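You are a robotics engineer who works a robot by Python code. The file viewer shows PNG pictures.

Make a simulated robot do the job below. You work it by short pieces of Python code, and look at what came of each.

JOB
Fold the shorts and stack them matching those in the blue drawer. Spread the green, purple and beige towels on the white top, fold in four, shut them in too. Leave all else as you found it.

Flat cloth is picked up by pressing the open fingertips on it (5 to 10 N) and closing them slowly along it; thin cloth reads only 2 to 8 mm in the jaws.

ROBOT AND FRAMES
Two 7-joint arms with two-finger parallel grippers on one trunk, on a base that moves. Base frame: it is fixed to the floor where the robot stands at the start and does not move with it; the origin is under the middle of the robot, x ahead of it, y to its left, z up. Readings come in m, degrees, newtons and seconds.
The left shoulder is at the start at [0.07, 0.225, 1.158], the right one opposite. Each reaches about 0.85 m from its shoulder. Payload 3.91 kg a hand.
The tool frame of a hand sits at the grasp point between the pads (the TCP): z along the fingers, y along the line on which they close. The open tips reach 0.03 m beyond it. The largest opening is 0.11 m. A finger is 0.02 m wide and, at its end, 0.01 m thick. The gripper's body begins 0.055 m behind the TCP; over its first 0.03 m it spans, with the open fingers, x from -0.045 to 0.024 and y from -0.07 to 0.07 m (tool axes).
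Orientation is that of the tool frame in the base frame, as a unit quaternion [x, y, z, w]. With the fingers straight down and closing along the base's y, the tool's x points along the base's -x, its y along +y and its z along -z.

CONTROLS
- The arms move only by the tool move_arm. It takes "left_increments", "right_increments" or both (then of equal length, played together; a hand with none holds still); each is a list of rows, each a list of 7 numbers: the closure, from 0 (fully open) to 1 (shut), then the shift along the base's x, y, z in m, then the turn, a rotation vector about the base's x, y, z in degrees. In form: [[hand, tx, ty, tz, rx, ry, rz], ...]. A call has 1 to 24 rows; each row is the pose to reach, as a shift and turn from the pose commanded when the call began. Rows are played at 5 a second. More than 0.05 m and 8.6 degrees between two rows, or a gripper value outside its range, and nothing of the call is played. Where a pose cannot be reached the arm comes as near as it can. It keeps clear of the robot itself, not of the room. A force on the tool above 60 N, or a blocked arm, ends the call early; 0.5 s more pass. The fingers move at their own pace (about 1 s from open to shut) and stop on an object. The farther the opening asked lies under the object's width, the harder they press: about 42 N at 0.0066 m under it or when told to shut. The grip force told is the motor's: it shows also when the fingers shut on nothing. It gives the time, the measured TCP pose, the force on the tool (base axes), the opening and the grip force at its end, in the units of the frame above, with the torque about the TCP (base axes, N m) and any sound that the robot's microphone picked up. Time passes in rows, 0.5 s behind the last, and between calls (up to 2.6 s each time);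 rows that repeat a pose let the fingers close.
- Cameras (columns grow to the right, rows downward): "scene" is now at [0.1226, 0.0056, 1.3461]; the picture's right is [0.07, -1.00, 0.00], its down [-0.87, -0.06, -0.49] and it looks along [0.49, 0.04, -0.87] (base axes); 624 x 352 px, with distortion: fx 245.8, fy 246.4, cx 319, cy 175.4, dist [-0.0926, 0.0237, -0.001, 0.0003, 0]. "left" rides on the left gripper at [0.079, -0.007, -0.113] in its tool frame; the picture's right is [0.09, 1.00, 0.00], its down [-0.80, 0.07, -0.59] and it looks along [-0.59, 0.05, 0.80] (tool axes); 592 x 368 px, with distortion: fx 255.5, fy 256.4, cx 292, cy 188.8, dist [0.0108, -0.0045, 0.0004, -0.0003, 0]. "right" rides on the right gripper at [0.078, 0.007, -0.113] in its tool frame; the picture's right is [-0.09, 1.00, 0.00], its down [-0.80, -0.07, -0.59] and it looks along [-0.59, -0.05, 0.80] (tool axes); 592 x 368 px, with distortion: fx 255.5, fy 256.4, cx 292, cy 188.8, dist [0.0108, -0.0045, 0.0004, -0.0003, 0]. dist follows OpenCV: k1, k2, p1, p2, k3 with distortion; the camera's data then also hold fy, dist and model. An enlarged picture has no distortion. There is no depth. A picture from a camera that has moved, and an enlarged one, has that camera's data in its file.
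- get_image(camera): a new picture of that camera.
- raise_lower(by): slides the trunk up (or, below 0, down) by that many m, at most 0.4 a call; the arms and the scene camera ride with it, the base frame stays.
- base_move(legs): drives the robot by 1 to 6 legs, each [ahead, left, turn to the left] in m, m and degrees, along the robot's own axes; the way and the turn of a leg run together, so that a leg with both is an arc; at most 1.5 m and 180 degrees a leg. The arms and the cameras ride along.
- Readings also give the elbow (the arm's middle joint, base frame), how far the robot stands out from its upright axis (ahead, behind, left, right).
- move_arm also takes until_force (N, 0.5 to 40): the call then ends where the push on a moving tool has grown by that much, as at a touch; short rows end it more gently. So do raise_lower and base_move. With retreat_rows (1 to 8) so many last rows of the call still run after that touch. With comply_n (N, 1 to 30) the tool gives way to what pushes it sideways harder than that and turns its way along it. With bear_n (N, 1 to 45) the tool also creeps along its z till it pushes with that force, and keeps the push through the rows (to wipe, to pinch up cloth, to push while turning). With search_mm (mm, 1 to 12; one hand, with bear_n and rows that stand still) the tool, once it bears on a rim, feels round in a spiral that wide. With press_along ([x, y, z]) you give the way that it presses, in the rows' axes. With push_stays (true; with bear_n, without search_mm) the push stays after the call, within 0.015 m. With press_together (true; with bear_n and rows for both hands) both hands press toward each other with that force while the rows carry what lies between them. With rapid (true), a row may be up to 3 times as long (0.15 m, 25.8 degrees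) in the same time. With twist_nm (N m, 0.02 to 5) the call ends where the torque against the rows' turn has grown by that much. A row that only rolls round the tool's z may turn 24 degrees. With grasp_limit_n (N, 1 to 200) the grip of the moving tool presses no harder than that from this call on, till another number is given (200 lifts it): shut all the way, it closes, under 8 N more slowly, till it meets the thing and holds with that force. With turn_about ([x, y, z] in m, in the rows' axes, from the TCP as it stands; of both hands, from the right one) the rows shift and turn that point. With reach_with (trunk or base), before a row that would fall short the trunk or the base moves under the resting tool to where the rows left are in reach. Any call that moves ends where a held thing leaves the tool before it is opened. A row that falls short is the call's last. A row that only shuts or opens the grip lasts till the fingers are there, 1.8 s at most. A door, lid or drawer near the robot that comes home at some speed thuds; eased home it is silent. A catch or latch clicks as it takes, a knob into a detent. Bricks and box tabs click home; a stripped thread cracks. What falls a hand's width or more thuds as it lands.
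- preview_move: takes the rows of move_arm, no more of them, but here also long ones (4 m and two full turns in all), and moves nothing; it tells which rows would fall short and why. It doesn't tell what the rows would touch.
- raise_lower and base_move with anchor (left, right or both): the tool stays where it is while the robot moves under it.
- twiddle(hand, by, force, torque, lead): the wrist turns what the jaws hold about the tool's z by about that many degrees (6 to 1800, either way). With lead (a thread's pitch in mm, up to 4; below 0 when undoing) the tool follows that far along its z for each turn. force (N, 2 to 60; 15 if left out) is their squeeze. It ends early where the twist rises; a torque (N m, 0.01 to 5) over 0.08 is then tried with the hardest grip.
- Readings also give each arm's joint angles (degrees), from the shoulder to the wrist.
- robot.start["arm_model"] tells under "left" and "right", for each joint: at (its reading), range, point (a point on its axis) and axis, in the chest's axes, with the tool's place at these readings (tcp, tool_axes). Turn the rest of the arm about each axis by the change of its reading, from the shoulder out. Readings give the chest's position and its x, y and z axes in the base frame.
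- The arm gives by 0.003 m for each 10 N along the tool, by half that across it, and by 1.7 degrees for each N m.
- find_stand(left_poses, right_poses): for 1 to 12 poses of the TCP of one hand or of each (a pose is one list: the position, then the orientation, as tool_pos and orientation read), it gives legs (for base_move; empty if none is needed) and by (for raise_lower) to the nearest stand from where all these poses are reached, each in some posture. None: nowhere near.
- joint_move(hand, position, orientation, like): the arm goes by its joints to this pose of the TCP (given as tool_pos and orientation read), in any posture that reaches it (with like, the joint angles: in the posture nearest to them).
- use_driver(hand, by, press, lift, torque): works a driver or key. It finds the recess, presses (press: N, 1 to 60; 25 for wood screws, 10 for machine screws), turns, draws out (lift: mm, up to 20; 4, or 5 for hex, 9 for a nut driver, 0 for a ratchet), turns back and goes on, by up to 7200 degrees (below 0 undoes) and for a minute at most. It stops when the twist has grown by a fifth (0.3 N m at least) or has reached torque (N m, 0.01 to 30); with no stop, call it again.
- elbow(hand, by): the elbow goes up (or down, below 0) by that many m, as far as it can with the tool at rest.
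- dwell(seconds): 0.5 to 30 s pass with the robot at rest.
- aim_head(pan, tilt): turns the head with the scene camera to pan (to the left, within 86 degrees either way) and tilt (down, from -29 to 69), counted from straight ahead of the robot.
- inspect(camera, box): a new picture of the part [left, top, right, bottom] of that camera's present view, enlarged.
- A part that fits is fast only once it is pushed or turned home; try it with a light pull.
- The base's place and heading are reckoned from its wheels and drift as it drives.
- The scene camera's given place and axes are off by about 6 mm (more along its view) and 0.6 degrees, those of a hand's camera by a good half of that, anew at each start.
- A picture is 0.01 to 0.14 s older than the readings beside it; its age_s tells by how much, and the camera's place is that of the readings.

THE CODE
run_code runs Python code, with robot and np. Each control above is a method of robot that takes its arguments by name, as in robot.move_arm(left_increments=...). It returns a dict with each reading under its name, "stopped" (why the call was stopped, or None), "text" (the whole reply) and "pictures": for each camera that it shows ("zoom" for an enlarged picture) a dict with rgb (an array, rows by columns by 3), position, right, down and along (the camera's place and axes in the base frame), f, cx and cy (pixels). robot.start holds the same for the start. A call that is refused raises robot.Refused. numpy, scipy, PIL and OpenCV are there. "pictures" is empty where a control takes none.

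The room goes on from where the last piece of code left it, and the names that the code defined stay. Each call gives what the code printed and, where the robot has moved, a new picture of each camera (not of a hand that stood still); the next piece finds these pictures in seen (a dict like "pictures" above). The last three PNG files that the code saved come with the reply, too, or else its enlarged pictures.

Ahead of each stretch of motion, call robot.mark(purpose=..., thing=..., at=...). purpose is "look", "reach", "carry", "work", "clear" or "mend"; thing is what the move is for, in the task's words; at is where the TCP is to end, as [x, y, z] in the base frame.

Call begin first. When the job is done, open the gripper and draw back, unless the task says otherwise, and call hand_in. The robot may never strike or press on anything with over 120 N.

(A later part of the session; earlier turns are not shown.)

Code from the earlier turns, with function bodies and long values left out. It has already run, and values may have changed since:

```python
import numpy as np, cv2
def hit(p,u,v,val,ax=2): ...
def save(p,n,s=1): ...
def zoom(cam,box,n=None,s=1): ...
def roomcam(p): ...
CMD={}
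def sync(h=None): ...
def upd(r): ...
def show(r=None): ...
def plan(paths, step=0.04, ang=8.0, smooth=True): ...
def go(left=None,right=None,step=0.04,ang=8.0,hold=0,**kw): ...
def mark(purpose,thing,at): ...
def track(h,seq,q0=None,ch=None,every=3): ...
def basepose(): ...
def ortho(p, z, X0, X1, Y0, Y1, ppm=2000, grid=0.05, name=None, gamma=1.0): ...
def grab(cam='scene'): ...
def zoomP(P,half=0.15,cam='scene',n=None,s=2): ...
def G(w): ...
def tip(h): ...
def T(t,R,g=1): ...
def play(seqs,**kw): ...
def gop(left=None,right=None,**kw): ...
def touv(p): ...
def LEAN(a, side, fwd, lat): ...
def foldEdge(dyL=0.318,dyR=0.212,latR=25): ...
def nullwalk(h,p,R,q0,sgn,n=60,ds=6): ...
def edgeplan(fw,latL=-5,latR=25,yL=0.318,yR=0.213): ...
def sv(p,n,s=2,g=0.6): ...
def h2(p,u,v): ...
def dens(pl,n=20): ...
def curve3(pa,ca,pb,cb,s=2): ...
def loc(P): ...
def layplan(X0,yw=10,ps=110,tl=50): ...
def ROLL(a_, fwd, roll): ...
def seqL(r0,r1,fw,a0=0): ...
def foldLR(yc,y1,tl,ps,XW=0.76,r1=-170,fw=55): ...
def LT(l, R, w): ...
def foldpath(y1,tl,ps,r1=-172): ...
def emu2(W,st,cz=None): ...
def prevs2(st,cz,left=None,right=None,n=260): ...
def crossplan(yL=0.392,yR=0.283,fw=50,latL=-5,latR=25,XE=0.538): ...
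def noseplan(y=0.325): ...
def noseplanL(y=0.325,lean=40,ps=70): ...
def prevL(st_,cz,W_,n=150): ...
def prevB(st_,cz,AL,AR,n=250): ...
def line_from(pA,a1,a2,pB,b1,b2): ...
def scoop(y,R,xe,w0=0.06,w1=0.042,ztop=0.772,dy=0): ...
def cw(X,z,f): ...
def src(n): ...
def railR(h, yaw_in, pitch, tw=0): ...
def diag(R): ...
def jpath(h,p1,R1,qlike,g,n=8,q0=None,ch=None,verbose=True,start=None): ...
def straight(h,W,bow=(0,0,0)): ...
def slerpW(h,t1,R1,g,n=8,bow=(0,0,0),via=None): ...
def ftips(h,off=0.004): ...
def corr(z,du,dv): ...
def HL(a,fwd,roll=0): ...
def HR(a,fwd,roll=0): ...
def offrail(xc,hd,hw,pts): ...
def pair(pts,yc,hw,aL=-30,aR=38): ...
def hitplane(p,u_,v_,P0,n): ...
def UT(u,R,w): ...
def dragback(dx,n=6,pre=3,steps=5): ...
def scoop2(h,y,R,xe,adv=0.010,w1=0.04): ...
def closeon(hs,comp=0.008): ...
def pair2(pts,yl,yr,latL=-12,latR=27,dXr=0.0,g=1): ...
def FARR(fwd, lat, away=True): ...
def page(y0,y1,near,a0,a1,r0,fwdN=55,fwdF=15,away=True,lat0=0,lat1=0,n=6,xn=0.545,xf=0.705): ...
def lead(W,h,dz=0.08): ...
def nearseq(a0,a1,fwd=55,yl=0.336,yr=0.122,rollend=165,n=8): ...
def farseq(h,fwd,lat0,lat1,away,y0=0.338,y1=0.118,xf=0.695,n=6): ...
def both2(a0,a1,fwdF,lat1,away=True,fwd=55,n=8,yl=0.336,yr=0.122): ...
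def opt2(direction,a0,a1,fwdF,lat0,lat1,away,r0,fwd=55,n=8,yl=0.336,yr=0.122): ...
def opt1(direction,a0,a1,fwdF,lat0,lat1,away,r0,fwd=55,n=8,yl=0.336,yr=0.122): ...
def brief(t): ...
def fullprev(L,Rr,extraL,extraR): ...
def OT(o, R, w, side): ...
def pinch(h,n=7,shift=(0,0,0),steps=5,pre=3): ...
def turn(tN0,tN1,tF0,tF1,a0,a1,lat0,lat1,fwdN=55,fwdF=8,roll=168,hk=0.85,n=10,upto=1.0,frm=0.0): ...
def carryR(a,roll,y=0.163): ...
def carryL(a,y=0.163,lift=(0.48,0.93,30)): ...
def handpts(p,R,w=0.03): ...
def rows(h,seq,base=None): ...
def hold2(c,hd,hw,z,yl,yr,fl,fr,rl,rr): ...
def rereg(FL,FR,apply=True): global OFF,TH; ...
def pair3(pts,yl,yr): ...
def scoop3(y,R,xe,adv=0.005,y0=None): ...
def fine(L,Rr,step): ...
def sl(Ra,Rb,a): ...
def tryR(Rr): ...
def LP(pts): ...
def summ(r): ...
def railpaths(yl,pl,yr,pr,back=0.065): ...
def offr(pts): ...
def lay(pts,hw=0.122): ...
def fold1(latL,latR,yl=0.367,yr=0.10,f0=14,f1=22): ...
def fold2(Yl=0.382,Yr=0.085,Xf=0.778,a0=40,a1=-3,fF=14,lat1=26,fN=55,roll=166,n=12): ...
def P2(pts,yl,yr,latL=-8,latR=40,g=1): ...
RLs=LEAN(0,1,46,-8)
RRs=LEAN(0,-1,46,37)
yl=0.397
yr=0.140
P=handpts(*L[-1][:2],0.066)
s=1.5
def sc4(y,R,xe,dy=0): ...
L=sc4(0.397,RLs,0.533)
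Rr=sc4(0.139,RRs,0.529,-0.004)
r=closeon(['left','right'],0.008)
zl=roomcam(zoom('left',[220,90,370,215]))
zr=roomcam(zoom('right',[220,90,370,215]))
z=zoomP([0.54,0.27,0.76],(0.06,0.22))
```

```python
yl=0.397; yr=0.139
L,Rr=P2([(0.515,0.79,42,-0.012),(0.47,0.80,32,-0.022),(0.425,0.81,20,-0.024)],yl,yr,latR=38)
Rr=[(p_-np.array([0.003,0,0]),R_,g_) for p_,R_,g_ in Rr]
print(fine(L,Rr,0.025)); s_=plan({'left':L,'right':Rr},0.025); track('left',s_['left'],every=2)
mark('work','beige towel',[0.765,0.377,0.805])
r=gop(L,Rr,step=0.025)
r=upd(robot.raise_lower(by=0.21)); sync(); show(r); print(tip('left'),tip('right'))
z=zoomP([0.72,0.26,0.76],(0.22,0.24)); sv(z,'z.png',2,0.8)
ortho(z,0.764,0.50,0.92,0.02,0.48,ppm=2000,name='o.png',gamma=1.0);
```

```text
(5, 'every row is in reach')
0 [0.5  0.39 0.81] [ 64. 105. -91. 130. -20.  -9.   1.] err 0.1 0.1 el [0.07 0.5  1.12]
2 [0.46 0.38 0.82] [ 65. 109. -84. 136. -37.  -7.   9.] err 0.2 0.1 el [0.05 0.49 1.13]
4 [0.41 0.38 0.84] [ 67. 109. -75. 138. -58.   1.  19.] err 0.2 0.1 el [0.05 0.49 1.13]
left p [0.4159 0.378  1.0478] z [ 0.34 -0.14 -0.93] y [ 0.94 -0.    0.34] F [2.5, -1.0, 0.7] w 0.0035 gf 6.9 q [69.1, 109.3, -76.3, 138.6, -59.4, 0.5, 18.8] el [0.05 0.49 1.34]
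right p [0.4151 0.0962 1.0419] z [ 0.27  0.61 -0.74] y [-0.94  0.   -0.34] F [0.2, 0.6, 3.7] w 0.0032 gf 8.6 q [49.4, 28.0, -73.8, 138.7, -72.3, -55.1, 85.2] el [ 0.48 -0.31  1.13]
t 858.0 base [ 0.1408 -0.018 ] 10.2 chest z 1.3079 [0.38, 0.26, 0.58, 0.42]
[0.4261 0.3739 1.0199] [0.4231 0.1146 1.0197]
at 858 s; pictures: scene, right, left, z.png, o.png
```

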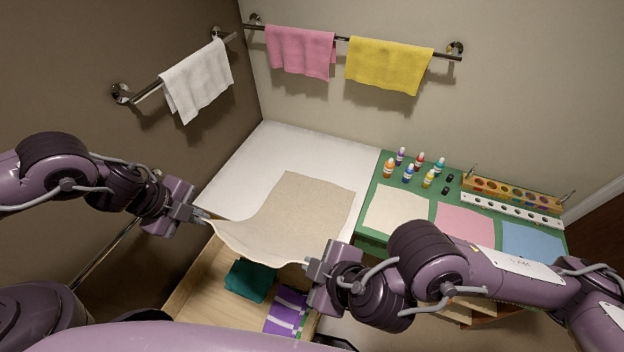

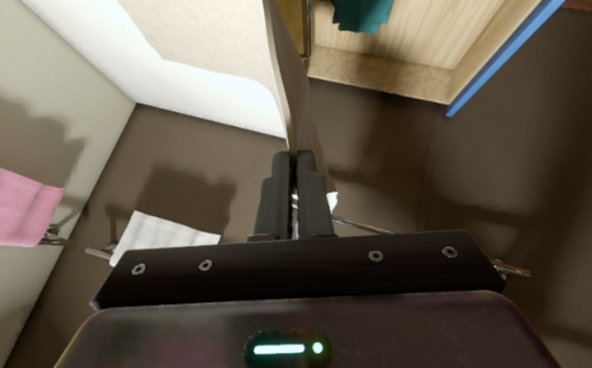

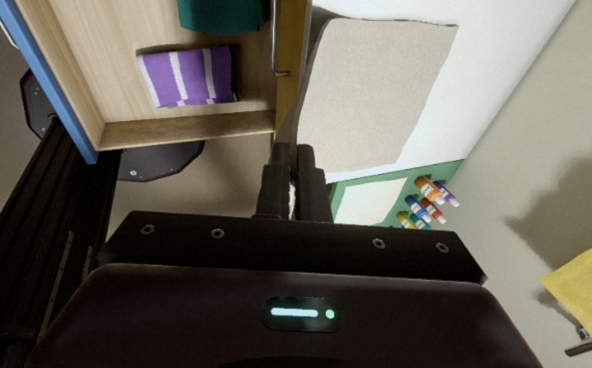

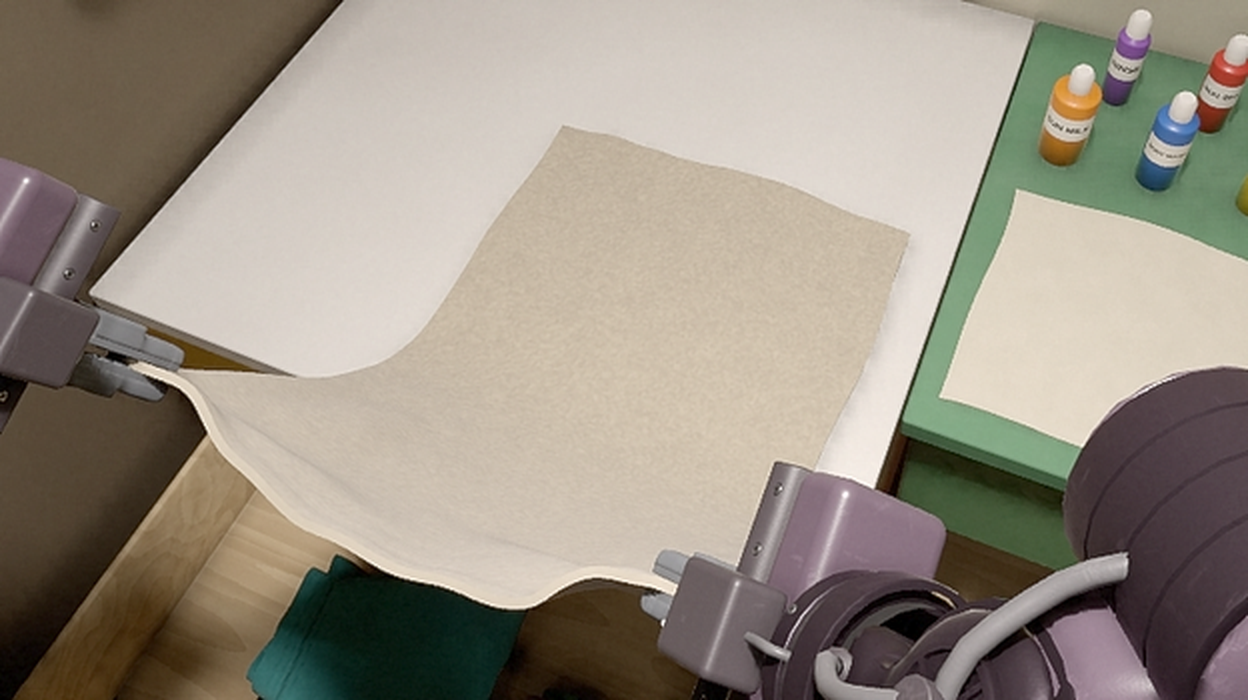

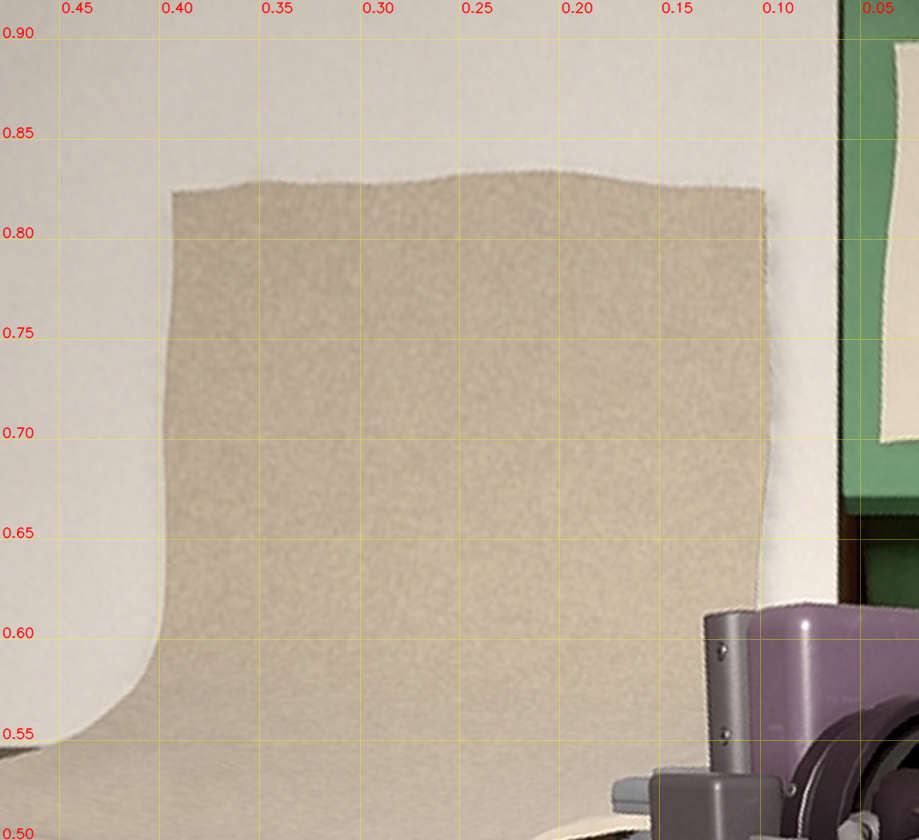

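```python
L,Rr=P2([(0.413,1.04,15,0),(0.475,1.045,14,0),(0.56,1.022,16,0),(0.642,0.967,18,0),(0.708,0.888,20,0),(0.745,0.822,21,0)],0.376,0.117,latR=38)
print(fine(L,Rr,0.03))
Hs=np.vstack([handpts(p_,R_) for p_,R_,g_ in plan({'left':L},0.03)['left']]); Q=Hs[(Hs[:,2]>1.05)&(Hs[:,0]>0.5)]; print(Q[np.argmax(Q[:,1])].round(3))
r=gop(L,Rr,step=0.03); show(r); print(tip('left'),tip('right'))
z=zoomP([0.68,0.25,0.77],(0.19,0.22)); sv(z,'z.png',2,0.8)
ortho(z,0.764,0.48,0.88,0.02,0.48,ppm=2000,name='o.png',gamma=1.0)
l=grab('left'); r_=grab('right'); save(np.vstack([l['rgb'],r_['rgb']]),'h.png',1.5)
```

```text
(16, 'every row is in reach')
[0.522 0.508 1.178]
  > left joints allow a turn about the tool's z of: [210.0, -360.0]
  > right joints allow a turn about the tool's z of: [210.0, -250.0]
left p [0.7343 0.3795 0.8497] z [ 0.36 -0.14 -0.92] y [0.93 0.   0.36] F [2.6, 0.9, 0.6] w 0.0035 gf 6.4 q [61.9, 37.3, -79.1, 51.3, -49.5, -3.9, -4.8] el [0.37 0.42 1.19]
right p [0.7356 0.0985 0.8444] z [ 0.29  0.61 -0.74] y [-0.93  0.   -0.36] F [1.7, -0.1, 3.0] w 0.0032 gf 8.7 q [50.3, 22.1, -76.2, 65.4, -30.2, -9.4, 21.1] el [ 0.49 -0.28  1.13]
t 862.9 base [ 0.1408 -0.018 ] 10.2 chest z 1.3077 [0.69, 0.26, 0.46, 0.4]
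[0.745 0.376 0.822] [0.745 0.117 0.822]
at 863 s; pictures: scene, right, left, z.png, o.png, h.png
```

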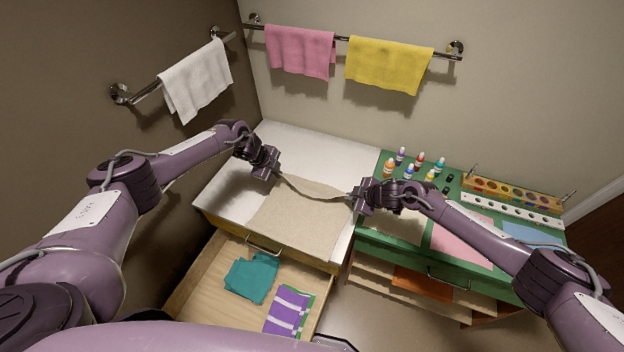

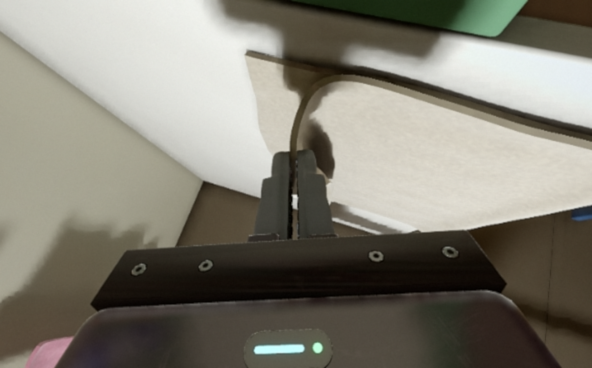

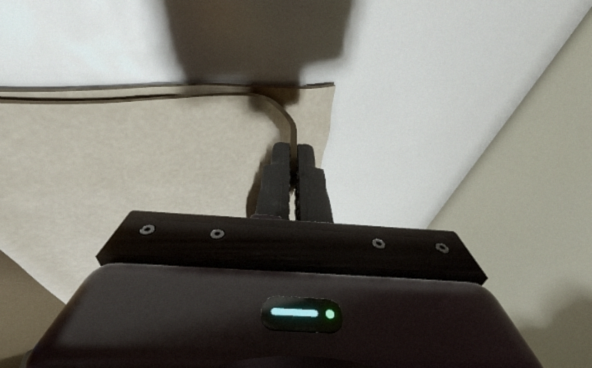

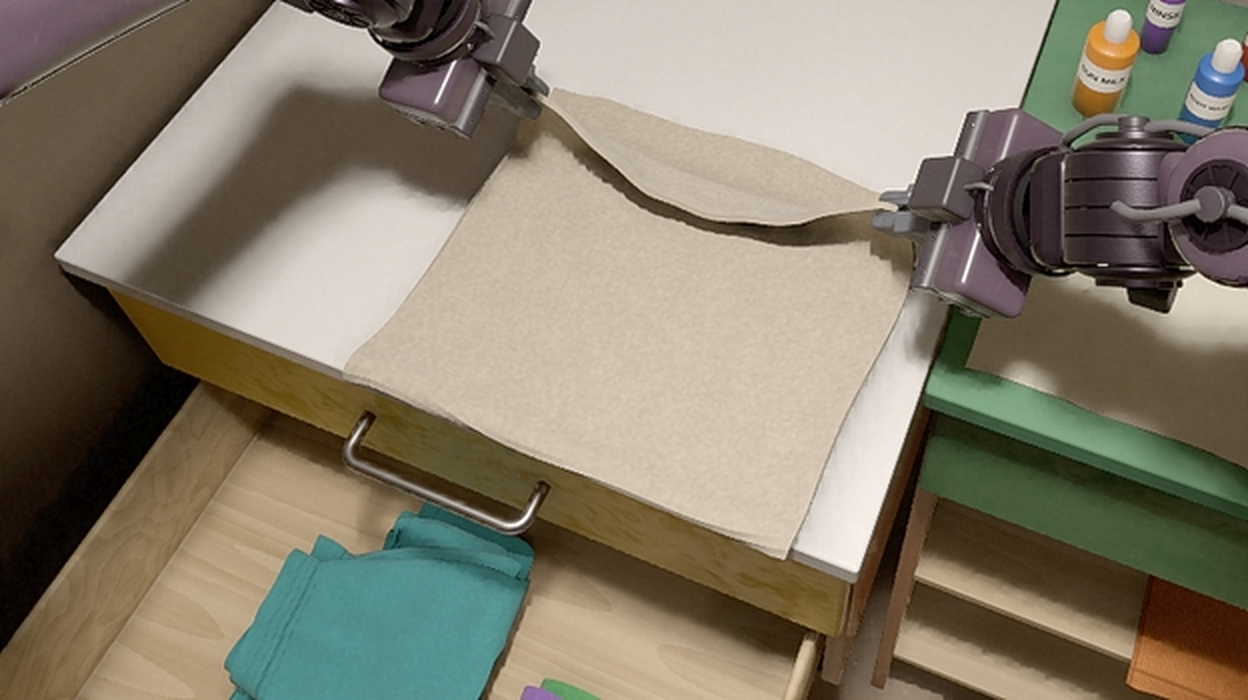

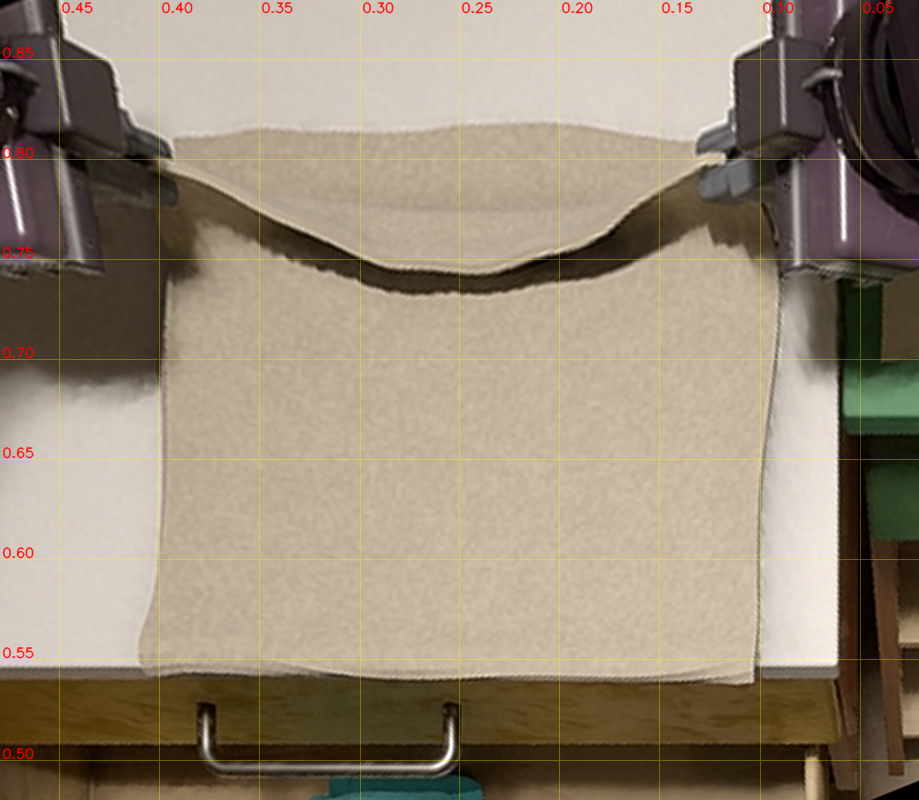

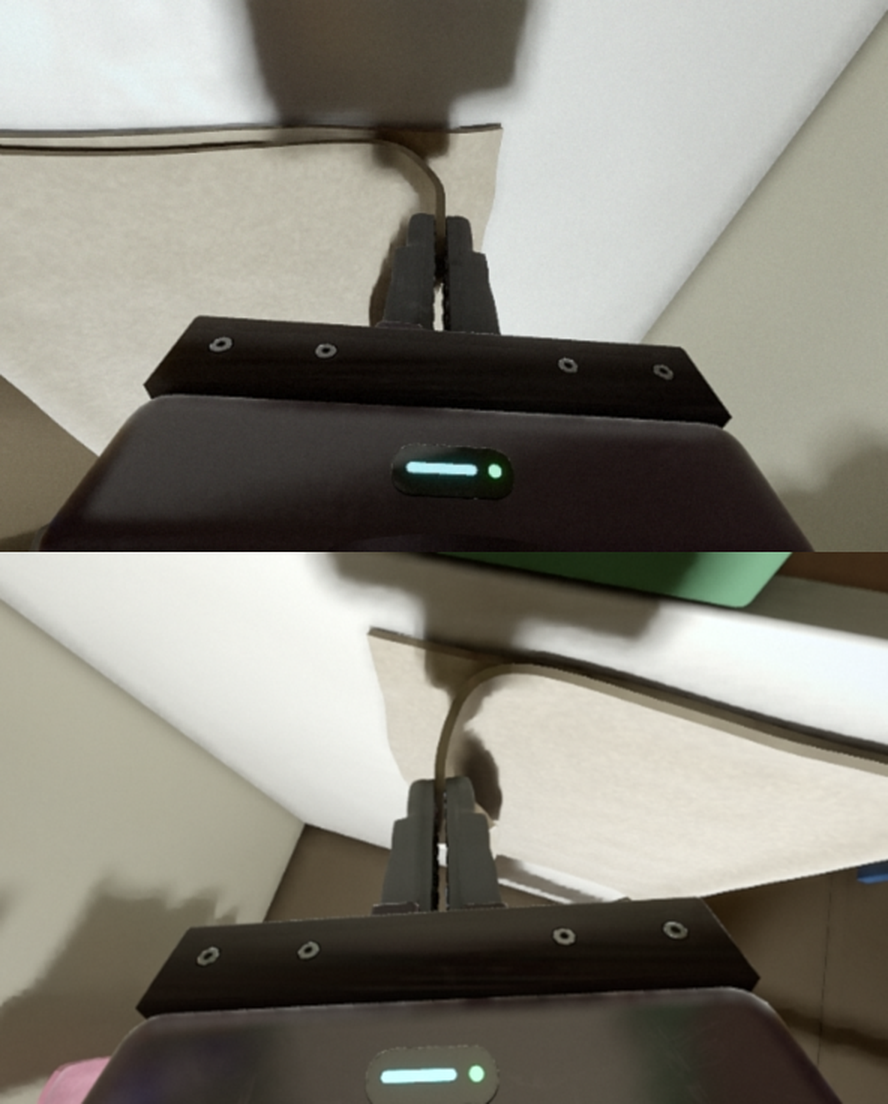

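```python
print('L',hit(l,500/1.5,126/1.5,0.762).round(4),'R',hit(r_,370/1.5,(631-552)/1.5,0.762).round(4))
print('upper L edge',hit(l,330/1.5,142/1.5,0.767).round(4),hit(l,20/1.5,150/1.5,0.767).round(4),'lower',hit(l,20/1.5,132/1.5,0.762).round(4))
print('upper R edge',hit(r_,560/1.5,(672-552)/1.5,0.767).round(4),hit(r_,870/1.5,(765-552)/1.5,0.767).round(4))
```

```text
L [0.802  0.3913 0.762 ] R [0.7961 0.1099 0.762 ]
upper L edge [0.7115 0.3915 0.767 ] [0.6029 0.3964 0.767 ] lower [0.6038 0.4008 0.762 ]
upper R edge [0.7083 0.1033 0.767 ] [0.5831 0.1167 0.767 ]
at 863 s; pictures: none, as the robot has not moved
```

```python
for f in(16,19,22):
    L=[T([0.762,0.378,0.797],LEAN(0,1,f+1,-8),1),T([0.770,0.378,0.778],LEAN(0,1,f,-8),1)]
    Rr=[T([0.760,0.115,0.797],LEAN(0,-1,17,38),1),T([0.767,0.115,0.780],LEAN(0,-1,13,38),1)]
    W=[T([0.795,0.378,0.785],LEAN(0,1,f+3,-8),G(0.02))]
    t=fine(L+W,Rr+[Rr[-1]],0.015); print(f,t)
    if 'every' in t[1]: break
r=gop(L,Rr,step=0.015); show(r)
z=zoomP([0.68,0.25,0.77],(0.19,0.22)); sv(z,'z.png',2,0.8)
l=grab('left'); r_=grab('right'); save(np.vstack([l['rgb'],r_['rgb']]),'h.png',1.5)
```

```text
16 (6, 'every row is in reach')
  > left joints allow a turn about the tool's z of: [210.0, -150.0]
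  > right joints allow a turn about the tool's z of: [230.0, -250.0]
left p [0.7645 0.3822 0.8051] z [ 0.28 -0.14 -0.95] y [0.96 0.   0.28] F [2.3, 0.5, -0.8] w 0.0035 gf 7.2 q [66.6, 11.3, -123.7, 10.9, -34.9, 34.1, 16.1] el [0.43 0.31 1.18]
right p [0.76   0.0968 0.8036] z [ 0.18  0.61 -0.77] y [-0.97 -0.   -0.23] F [1.9, -0.7, 2.6] w 0.0032 gf 8.4 q [53.7, 10.4, -77.1, 39.6, -36.2, 4.3, 19.0] el [ 0.5  -0.22  1.14]
t 865.2 base [ 0.1408 -0.018 ] 10.2 chest z 1.3086 [0.72, 0.26, 0.41, 0.33]
at 865 s; pictures: scene, right, left, z.png, h.png
```

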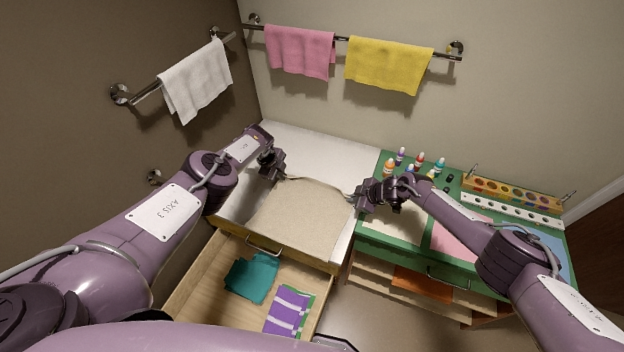

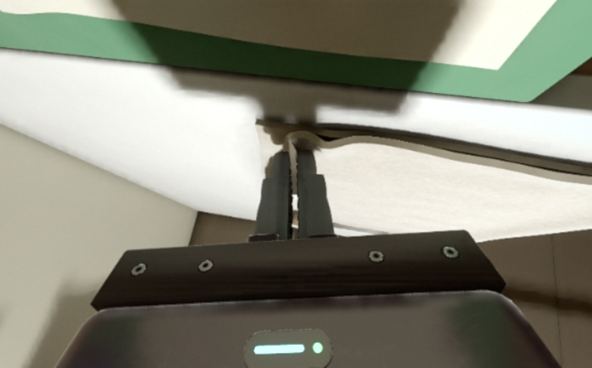

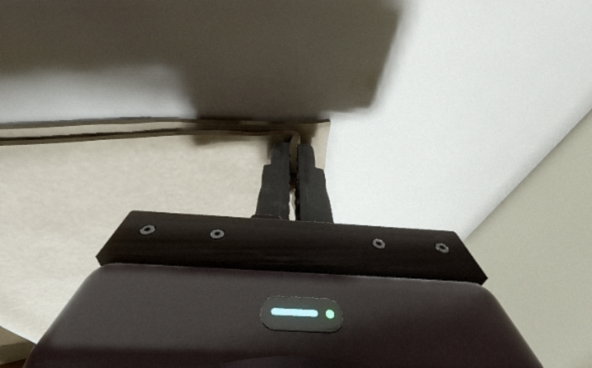

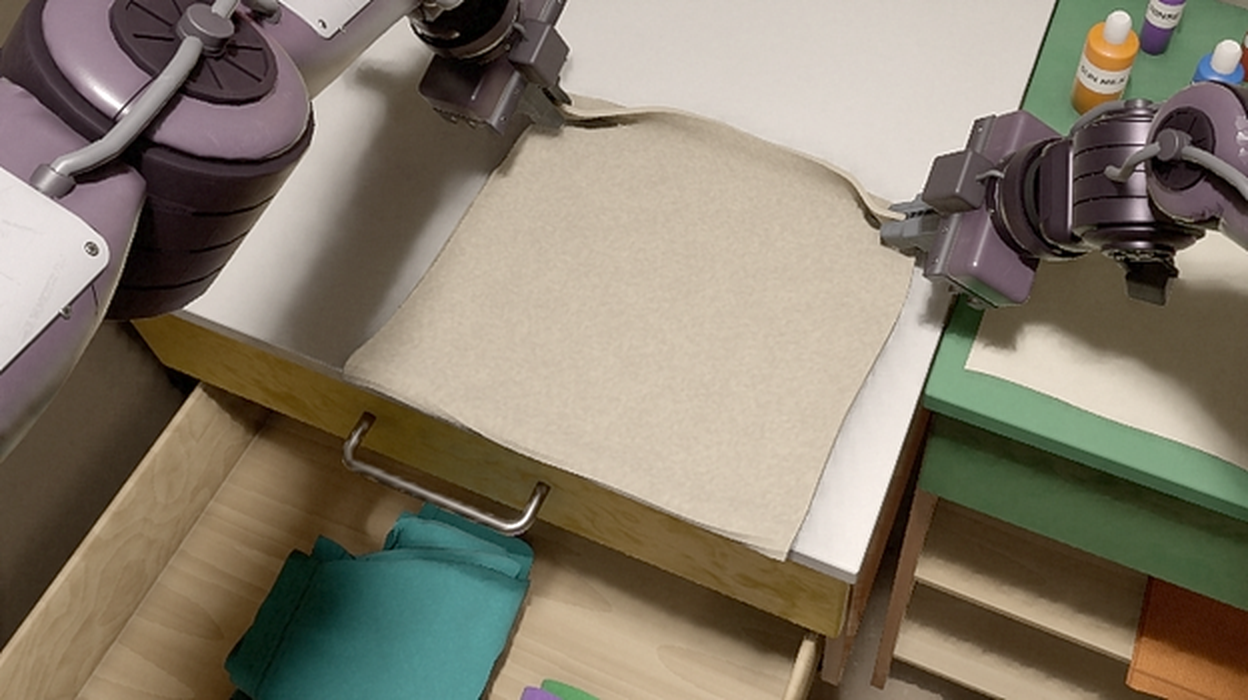

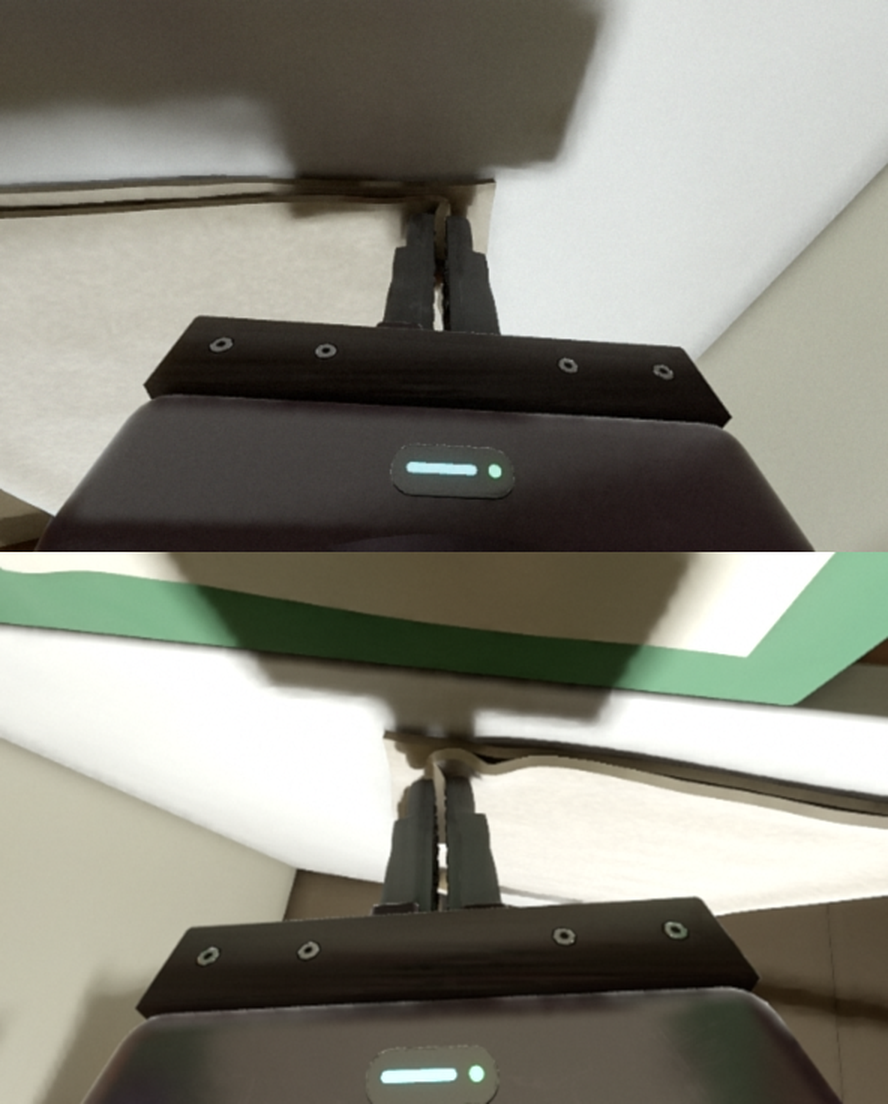

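```python
seq={}
for h,sd,lat,f0 in(('left',1,-8,16),('right',-1,38,13)):
    t0=tip(h)
    seq[h]=[T(t0+d,LEAN(0,sd,f0+df,lat),G(w)) for d,df,w in(([0,0,0.001],0,0.018),([0.001,0,0.002],1,0.02),([0.008,0,0.003],3,0.02),([0.018,0,0.006],5,0.02),([0.027,0,0.013],7,0.022),([0.031,0,0.03],7,0.03),([0.022,0,0.055],5,0.04))]
t=robot.preview_move(**{h+'_increments':rows(h,seq[h]) for h in seq})['text']; print(t[:200])
mark('clear','beige towel',seq['left'][-1][0])
if 'every' in t: r=play(seq); show(r)
z=zoomP([0.68,0.25,0.77],(0.19,0.22)); sv(z,'z.png',2,0.8)
ortho(z,0.767,0.48,0.88,0.02,0.48,ppm=2000,name='o.png',gamma=1.0)
l=grab('left'); r_=grab('right'); save(np.vstack([l['rgb'],r_['rgb']]),'h.png',1.5)
```

```text
every row is in reach
  > left joints allow a turn about the tool's z of: [210.0, -360.0]
  > right joints allow a turn about the tool's z of: [220.0, -250.0]
left p [0.7804 0.3821 0.8615] z [ 0.36 -0.14 -0.92] y [0.93 0.   0.36] F [1.6, 1.3, 0.1] w 0.0405 gf 0.2 q [75.8, 25.7, -112.1, 36.9, -38.9, 17.8, 12.1] el [0.42 0.38 1.23]
right p [0.7798 0.0968 0.8581] z [ 0.24  0.62 -0.75] y [-0.95 -0.   -0.31] F [-0.3, 0.0, 4.1] w 0.0401 gf 0.1 q [55.9, 16.3, -74.6, 51.5, -37.2, -2.0, 20.4] el [ 0.51 -0.25  1.15]
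t 867.8 base [ 0.1408 -0.018 ] 10.2 chest z 1.3078 [0.74, 0.26, 0.41, 0.37]
at 868 s; pictures: scene, right, left, z.png, o.png, h.png
```

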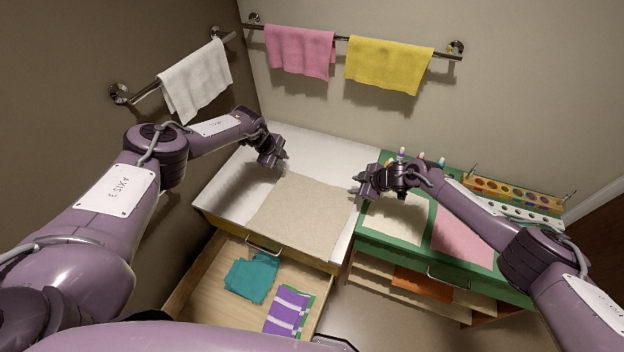

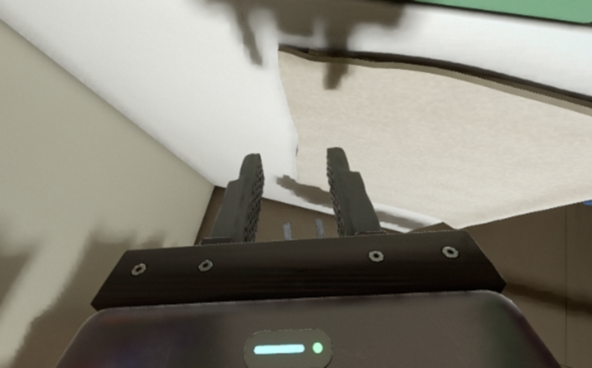

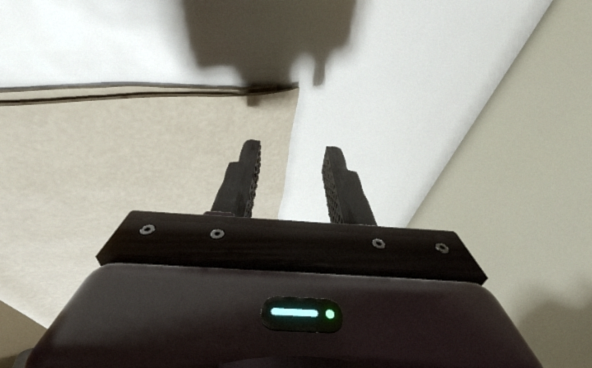

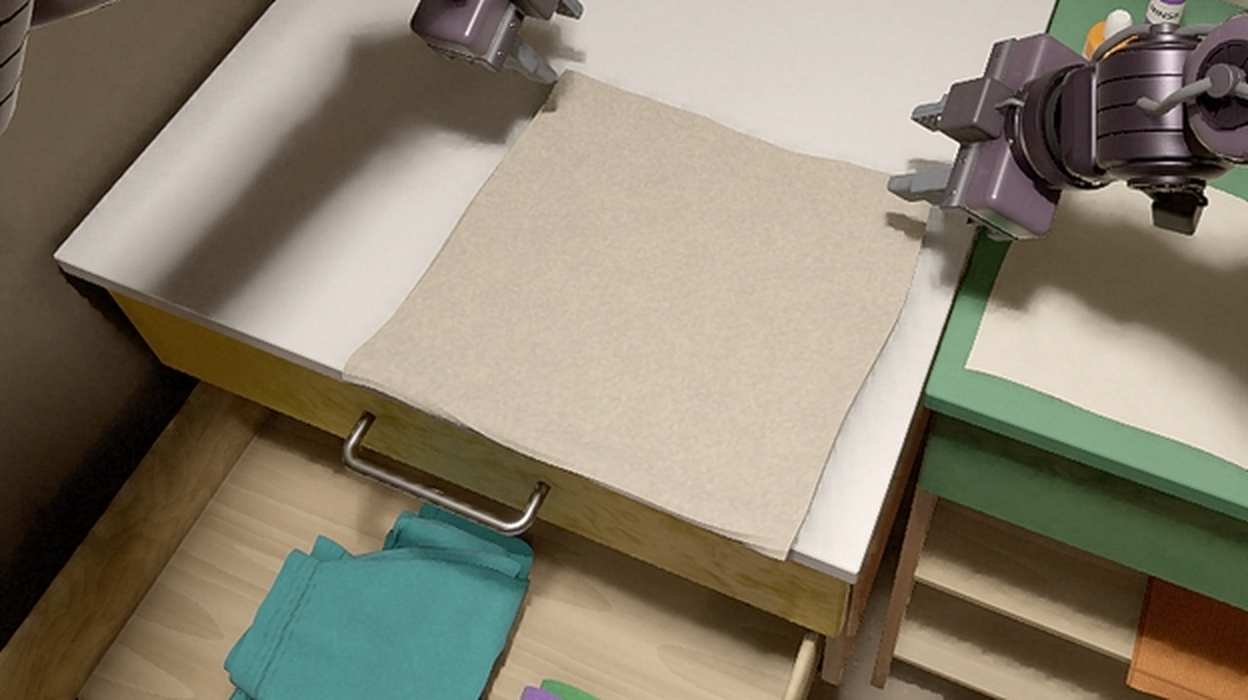

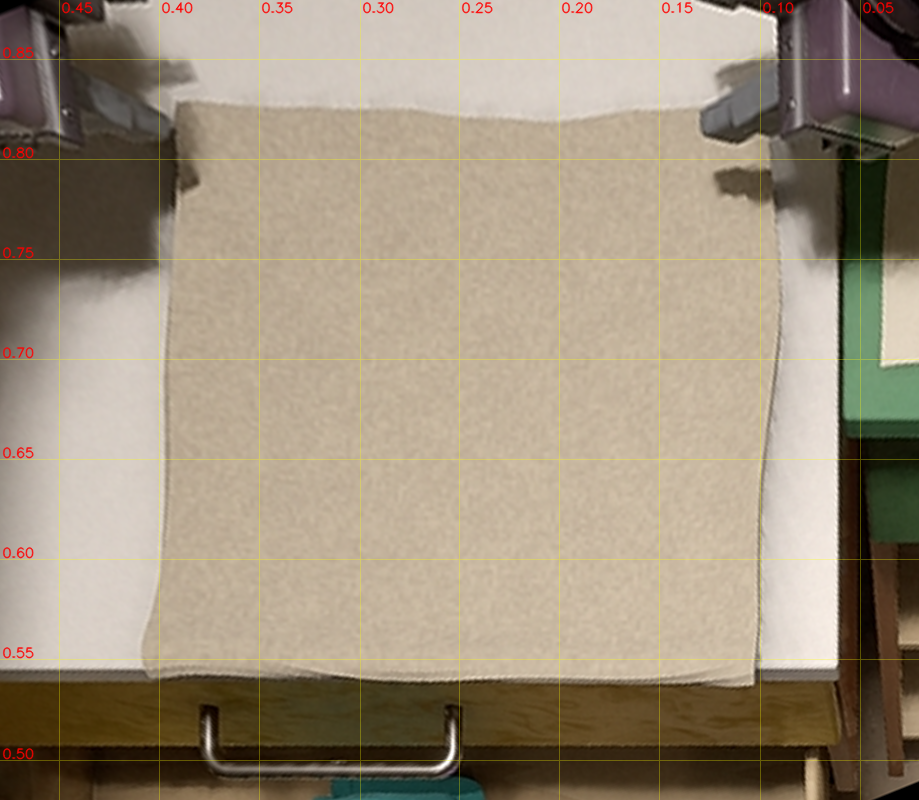

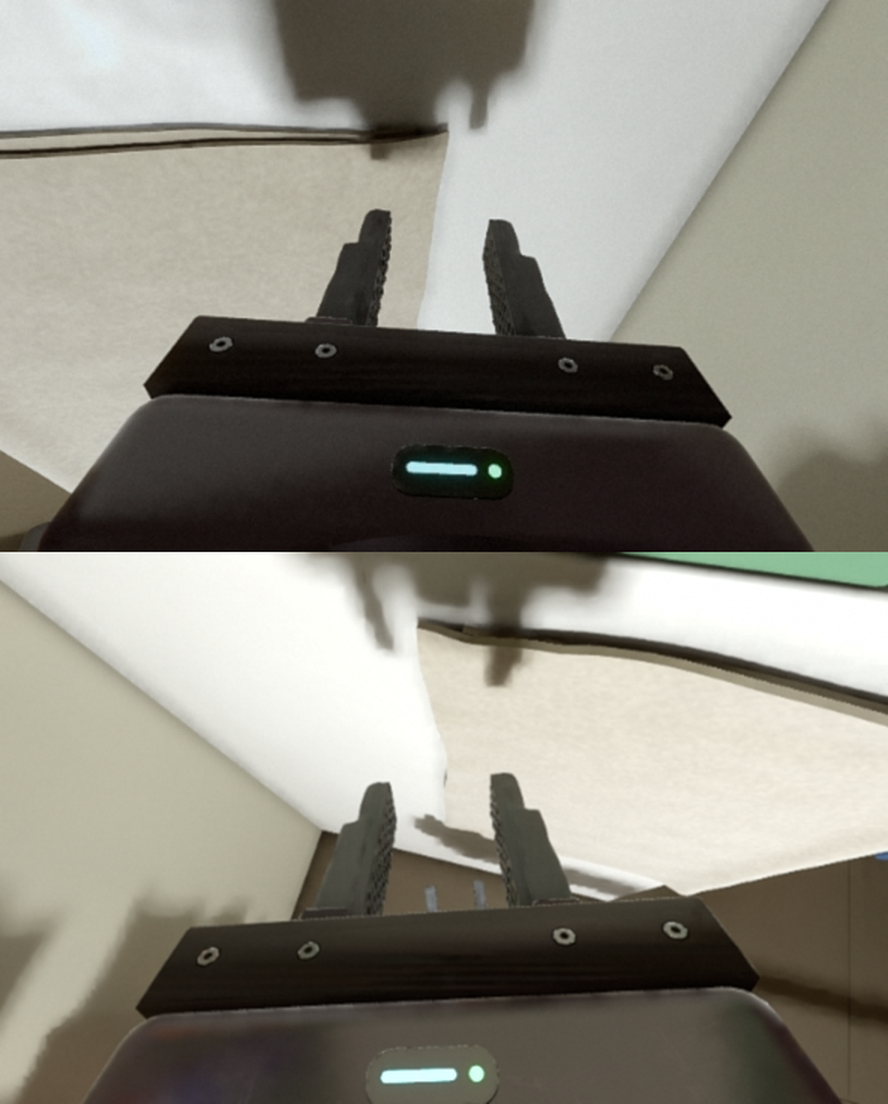

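```python
def turn2(tN0,tN1,tF0,tF1,a0,a1,lat0,lat1,f0,f1,fwdN=55,roll=166,hk=0.85,n=20,upto=1.0,frm=0.0):
    N=[];F=[]
    for i in range(1,n+1):
        a=i/n
        if a>upto+1e-6 or a<=frm+1e-6: continue
        th=np.pi*a; b=(1-np.cos(th))/2
        for W,t0,t1,R in((N,tN0,tN1,ROLL(a0+(a1-a0)*a,fwdN,180+roll*a)),(F,tF0,tF1,FARR(f0+(f1-f0)*a,lat0+(lat1-lat0)*a,True))):
            t0=np.array(t0);t1=np.array(t1); r_=abs(t0[1]-t1[1])/2
            W.append(T(t0+(t1-t0)*b+[0,0,hk*r_*np.sin(th)],R,1))
    return F,N
def f2(a0,lat1,f0,f1,a1=-3,Yl=0.402,Yr=0.10,Xf=0.768):
    tN0=[0.539,Yl-0.012,0.784]; tF0=[Xf,Yl-0.035,0.766]
    F,N=turn2(tN0,[0.54,Yr+0.016,0.783],tF0,[Xf-0.004,Yr+0.036,0.78],a0,a1,-7,lat1,f0,f1,n=14)
    RN=ROLL(a0,55,180)
    return [T(np.array(tF0)+[0,0.012,0.05],FARR(f0,-7),1)]*2+[T(np.array(tF0)+[0,0.012,0],FARR(f0,-7),1)]+F,[LT([0.578,0.26,0.785],RN,0.06),LT([0.502,Yl-0.045,0.742],RN,0.06),T(tN0,RN,1)]+N
st=basepose()
for a0 in(44,48,52):
    for lat1,f1 in((20,14),(24,18)):
        print(a0,lat1,f1,[brief(prevs2(st,cz,*f2(a0,lat1,8,f1),2000)) for cz in(1.12,1.16,1.19)])
```

```text
44 20 14 ['OK', "r3,4:ot's body", "r3,4,5:ot's body"]
44 24 18 ['OK', "r3,4:ot's body", "r3,4,5:ot's body"]
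48 20 14 ['OK', 'OK', 'OK']
48 24 18 ['OK', 'OK', 'OK']
52 20 14 ['OK', 'OK', 'OK']
52 24 18 ['OK', 'OK', 'OK']
at 868 s; pictures: scene
```

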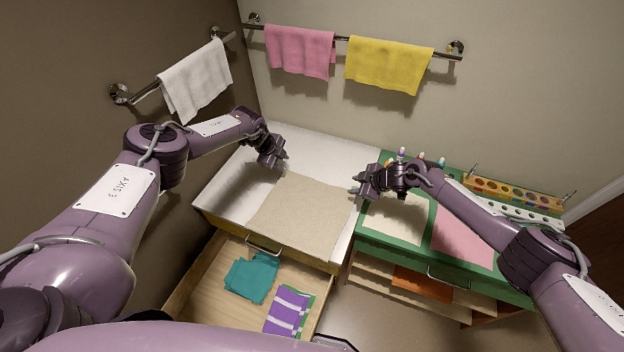

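```python
RN=ROLL(47,55,180); RF=FARR(8,-7,True); dz=0.175
L=[OT([0.77,0.398,0.805+dz],RF,0.04,1)]
Rr=[LT([0.585,0.255,0.792+dz],RN,0.06)]
print(fine(L,Rr,0.04))
mark('reach','beige towel',Rr[-1][0]-[0,0,dz])
r=gop(L,Rr)
r=upd(robot.raise_lower(by=-dz)); sync(); show(r)
for h in('left','right'): print(h,np.round(ftips(h,0),4))
l=grab('left'); sv(l,'l.png',2,0.7)
```

```text
(12, 'every row is in reach')
left p [0.7641 0.3823 0.8386] z [ 0.14 -0.12 -0.98] y [ 0.   -0.99  0.12] F [2.8, -1.2, 0.5] w 0.0405 gf 0.1 q [98.5, 23.0, -127.6, 43.1, -59.6, 34.3, -70.8] el [0.43 0.37 1.16]
right p [0.5773 0.2497 0.8359] z [ 0.56  0.6  -0.57] y [-0.39 -0.42 -0.82] F [2.4, -0.8, 4.3] w 0.0582 gf 0.1 q [65.3, 10.5, -95.0, 99.2, -18.8, -55.8, 4.3] el [ 0.53 -0.21  1.01]
t 873.5 base [ 0.1408 -0.018 ] 10.2 chest z 1.1334 [0.76, 0.26, 0.4, 0.31]
left [[0.7681 0.3988 0.8067]
 [0.7682 0.3586 0.8115]]
right [[0.6054 0.2798 0.8428]
 [0.5829 0.2555 0.7949]]
at 874 s; pictures: scene, right, left, l.png
```

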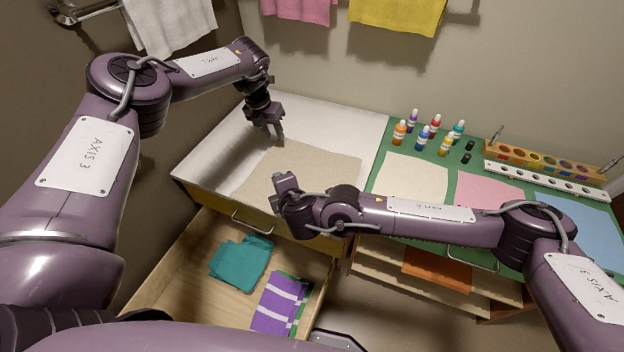

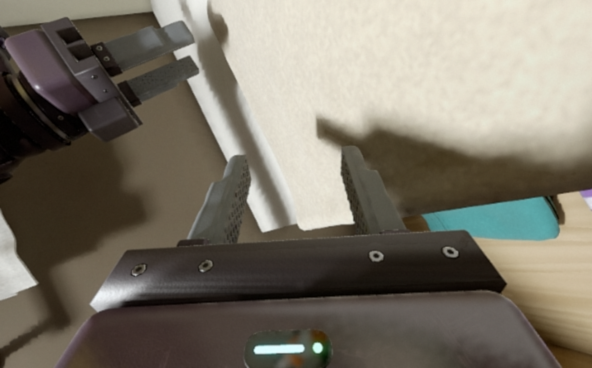

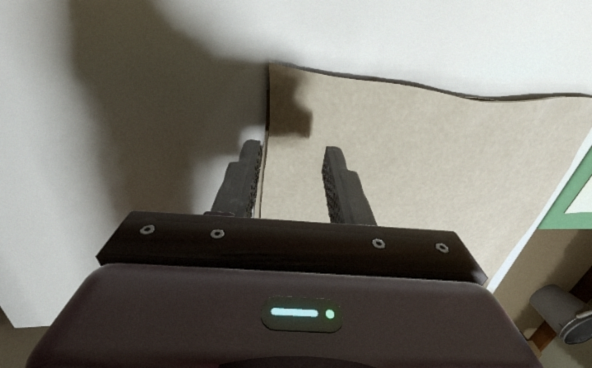

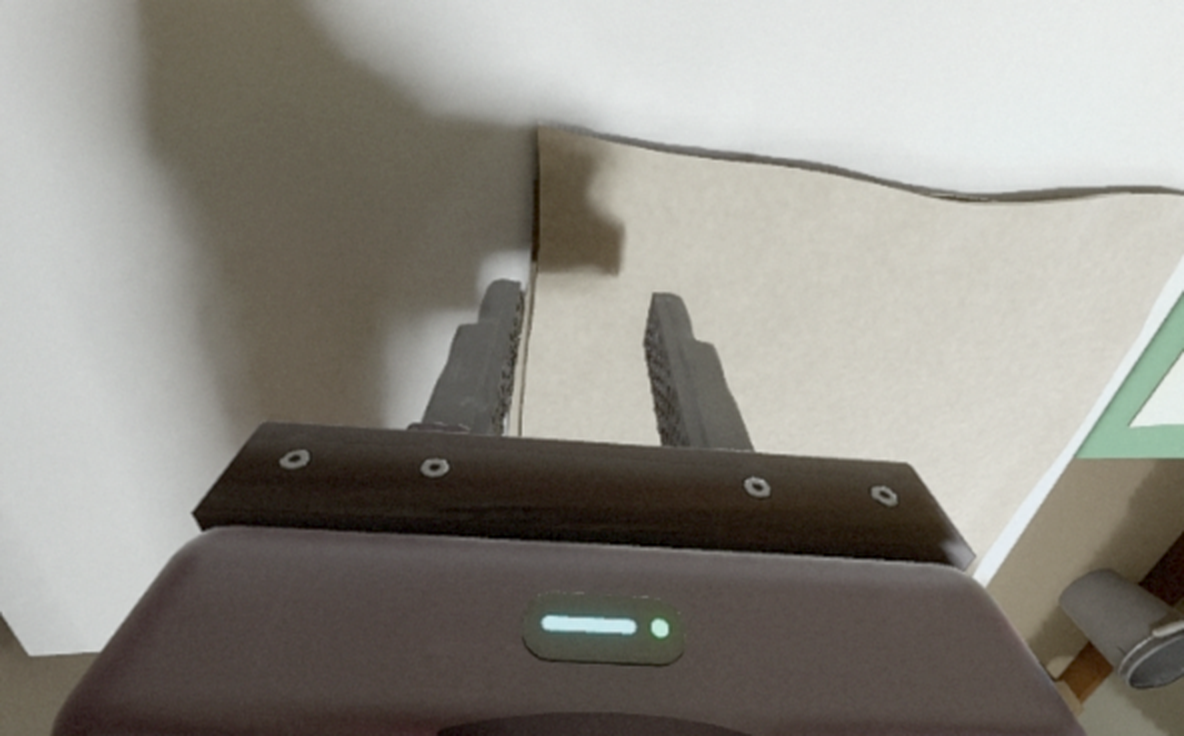

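```python
mark('work','beige towel',LT([0.571,0.255,0.776],RN,0.06)[0])
r=go(None,[LT([0.585,0.255,0.778],RN,0.06)])
r=dragback({'right':0.014},n=5,pre=3,steps=4); show(r); print(np.round(ftips('right',0),4))
lo=min(ftips('right',0),key=lambda a:a[2])
Rr=[LT(lo+[-0.002,0.002,0.014],RN,0.06),LT([0.53,0.31,0.790],RN,0.06),LT([0.502,0.348,0.767],RN,0.06),LT([0.501,0.356,0.742],RN,0.06)]
mark('reach','beige towel',Rr[-1][0])
r=gop(None,Rr); show(r)
z=zoomP([0.66,0.27,0.76],0.2)
ortho(z,0.765,0.48,0.86,0.04,0.48,ppm=2200,name='o.png',gamma=1)
l=grab('left'); ortho(l,0.765,0.70,0.84,0.20,0.44,ppm=4000,grid=0.01,name='ol.png',gamma=0.8)
r_=roomcam(zoom('right',[170,40,420,230])); sv(r_,'zr.png',1.5,1.0)
```

```text
> right joints allow a turn about the tool's z of: [170.0, -130.0]
left p [0.7644 0.3822 0.8379] z [ 0.14 -0.12 -0.98] y [ 0.   -0.99  0.12] F [2.5, -1.2, 0.3] w 0.0405 gf 0.0 q [98.4, 23.0, -127.6, 43.0, -59.5, 34.3, -70.8] el [0.43 0.37 1.16]
right p [0.5678 0.2495 0.8164] z [ 0.55  0.6  -0.58] y [-0.39 -0.42 -0.82] F [2.1, -1.0, 6.7] w 0.0608 gf 0.1 q [64.7, 9.8, -98.2, 98.4, -15.1, -55.7, 3.3] el [ 0.52 -0.21  1.  ]
t 876.5 base [ 0.1408 -0.018 ] 10.2 chest z 1.1334 [0.76, 0.26, 0.4, 0.31]
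[[0.5963 0.2803 0.8239]
 [0.5725 0.2546 0.7743]]
  > right joints allow a turn about the tool's z of: [80.0, -50.0]
left p [0.7644 0.3823 0.8379] z [ 0.14 -0.12 -0.98] y [ 0.   -0.99  0.12] F [1.7, -0.3, -0.2] w 0.0405 gf 0.1 q [98.4, 22.9, -127.6, 42.9, -59.6, 34.3, -70.7] el [0.43 0.37 1.16]
right p [0.4955 0.3506 0.784 ] z [ 0.57  0.59 -0.57] y [-0.39 -0.42 -0.82] F [1.6, 0.3, 3.9] w 0.0611 gf 0.1 q [60.0, -12.7, -104.1, 79.0, -9.9, -59.9, 4.1] el [ 0.48 -0.1   0.98]
t 877.8 base [ 0.1408 -0.018 ] 10.2 chest z 1.1334 [0.76, 0.26, 0.4, 0.29]
at 878 s; pictures: scene, right, o.png, ol.png, zr.png
```

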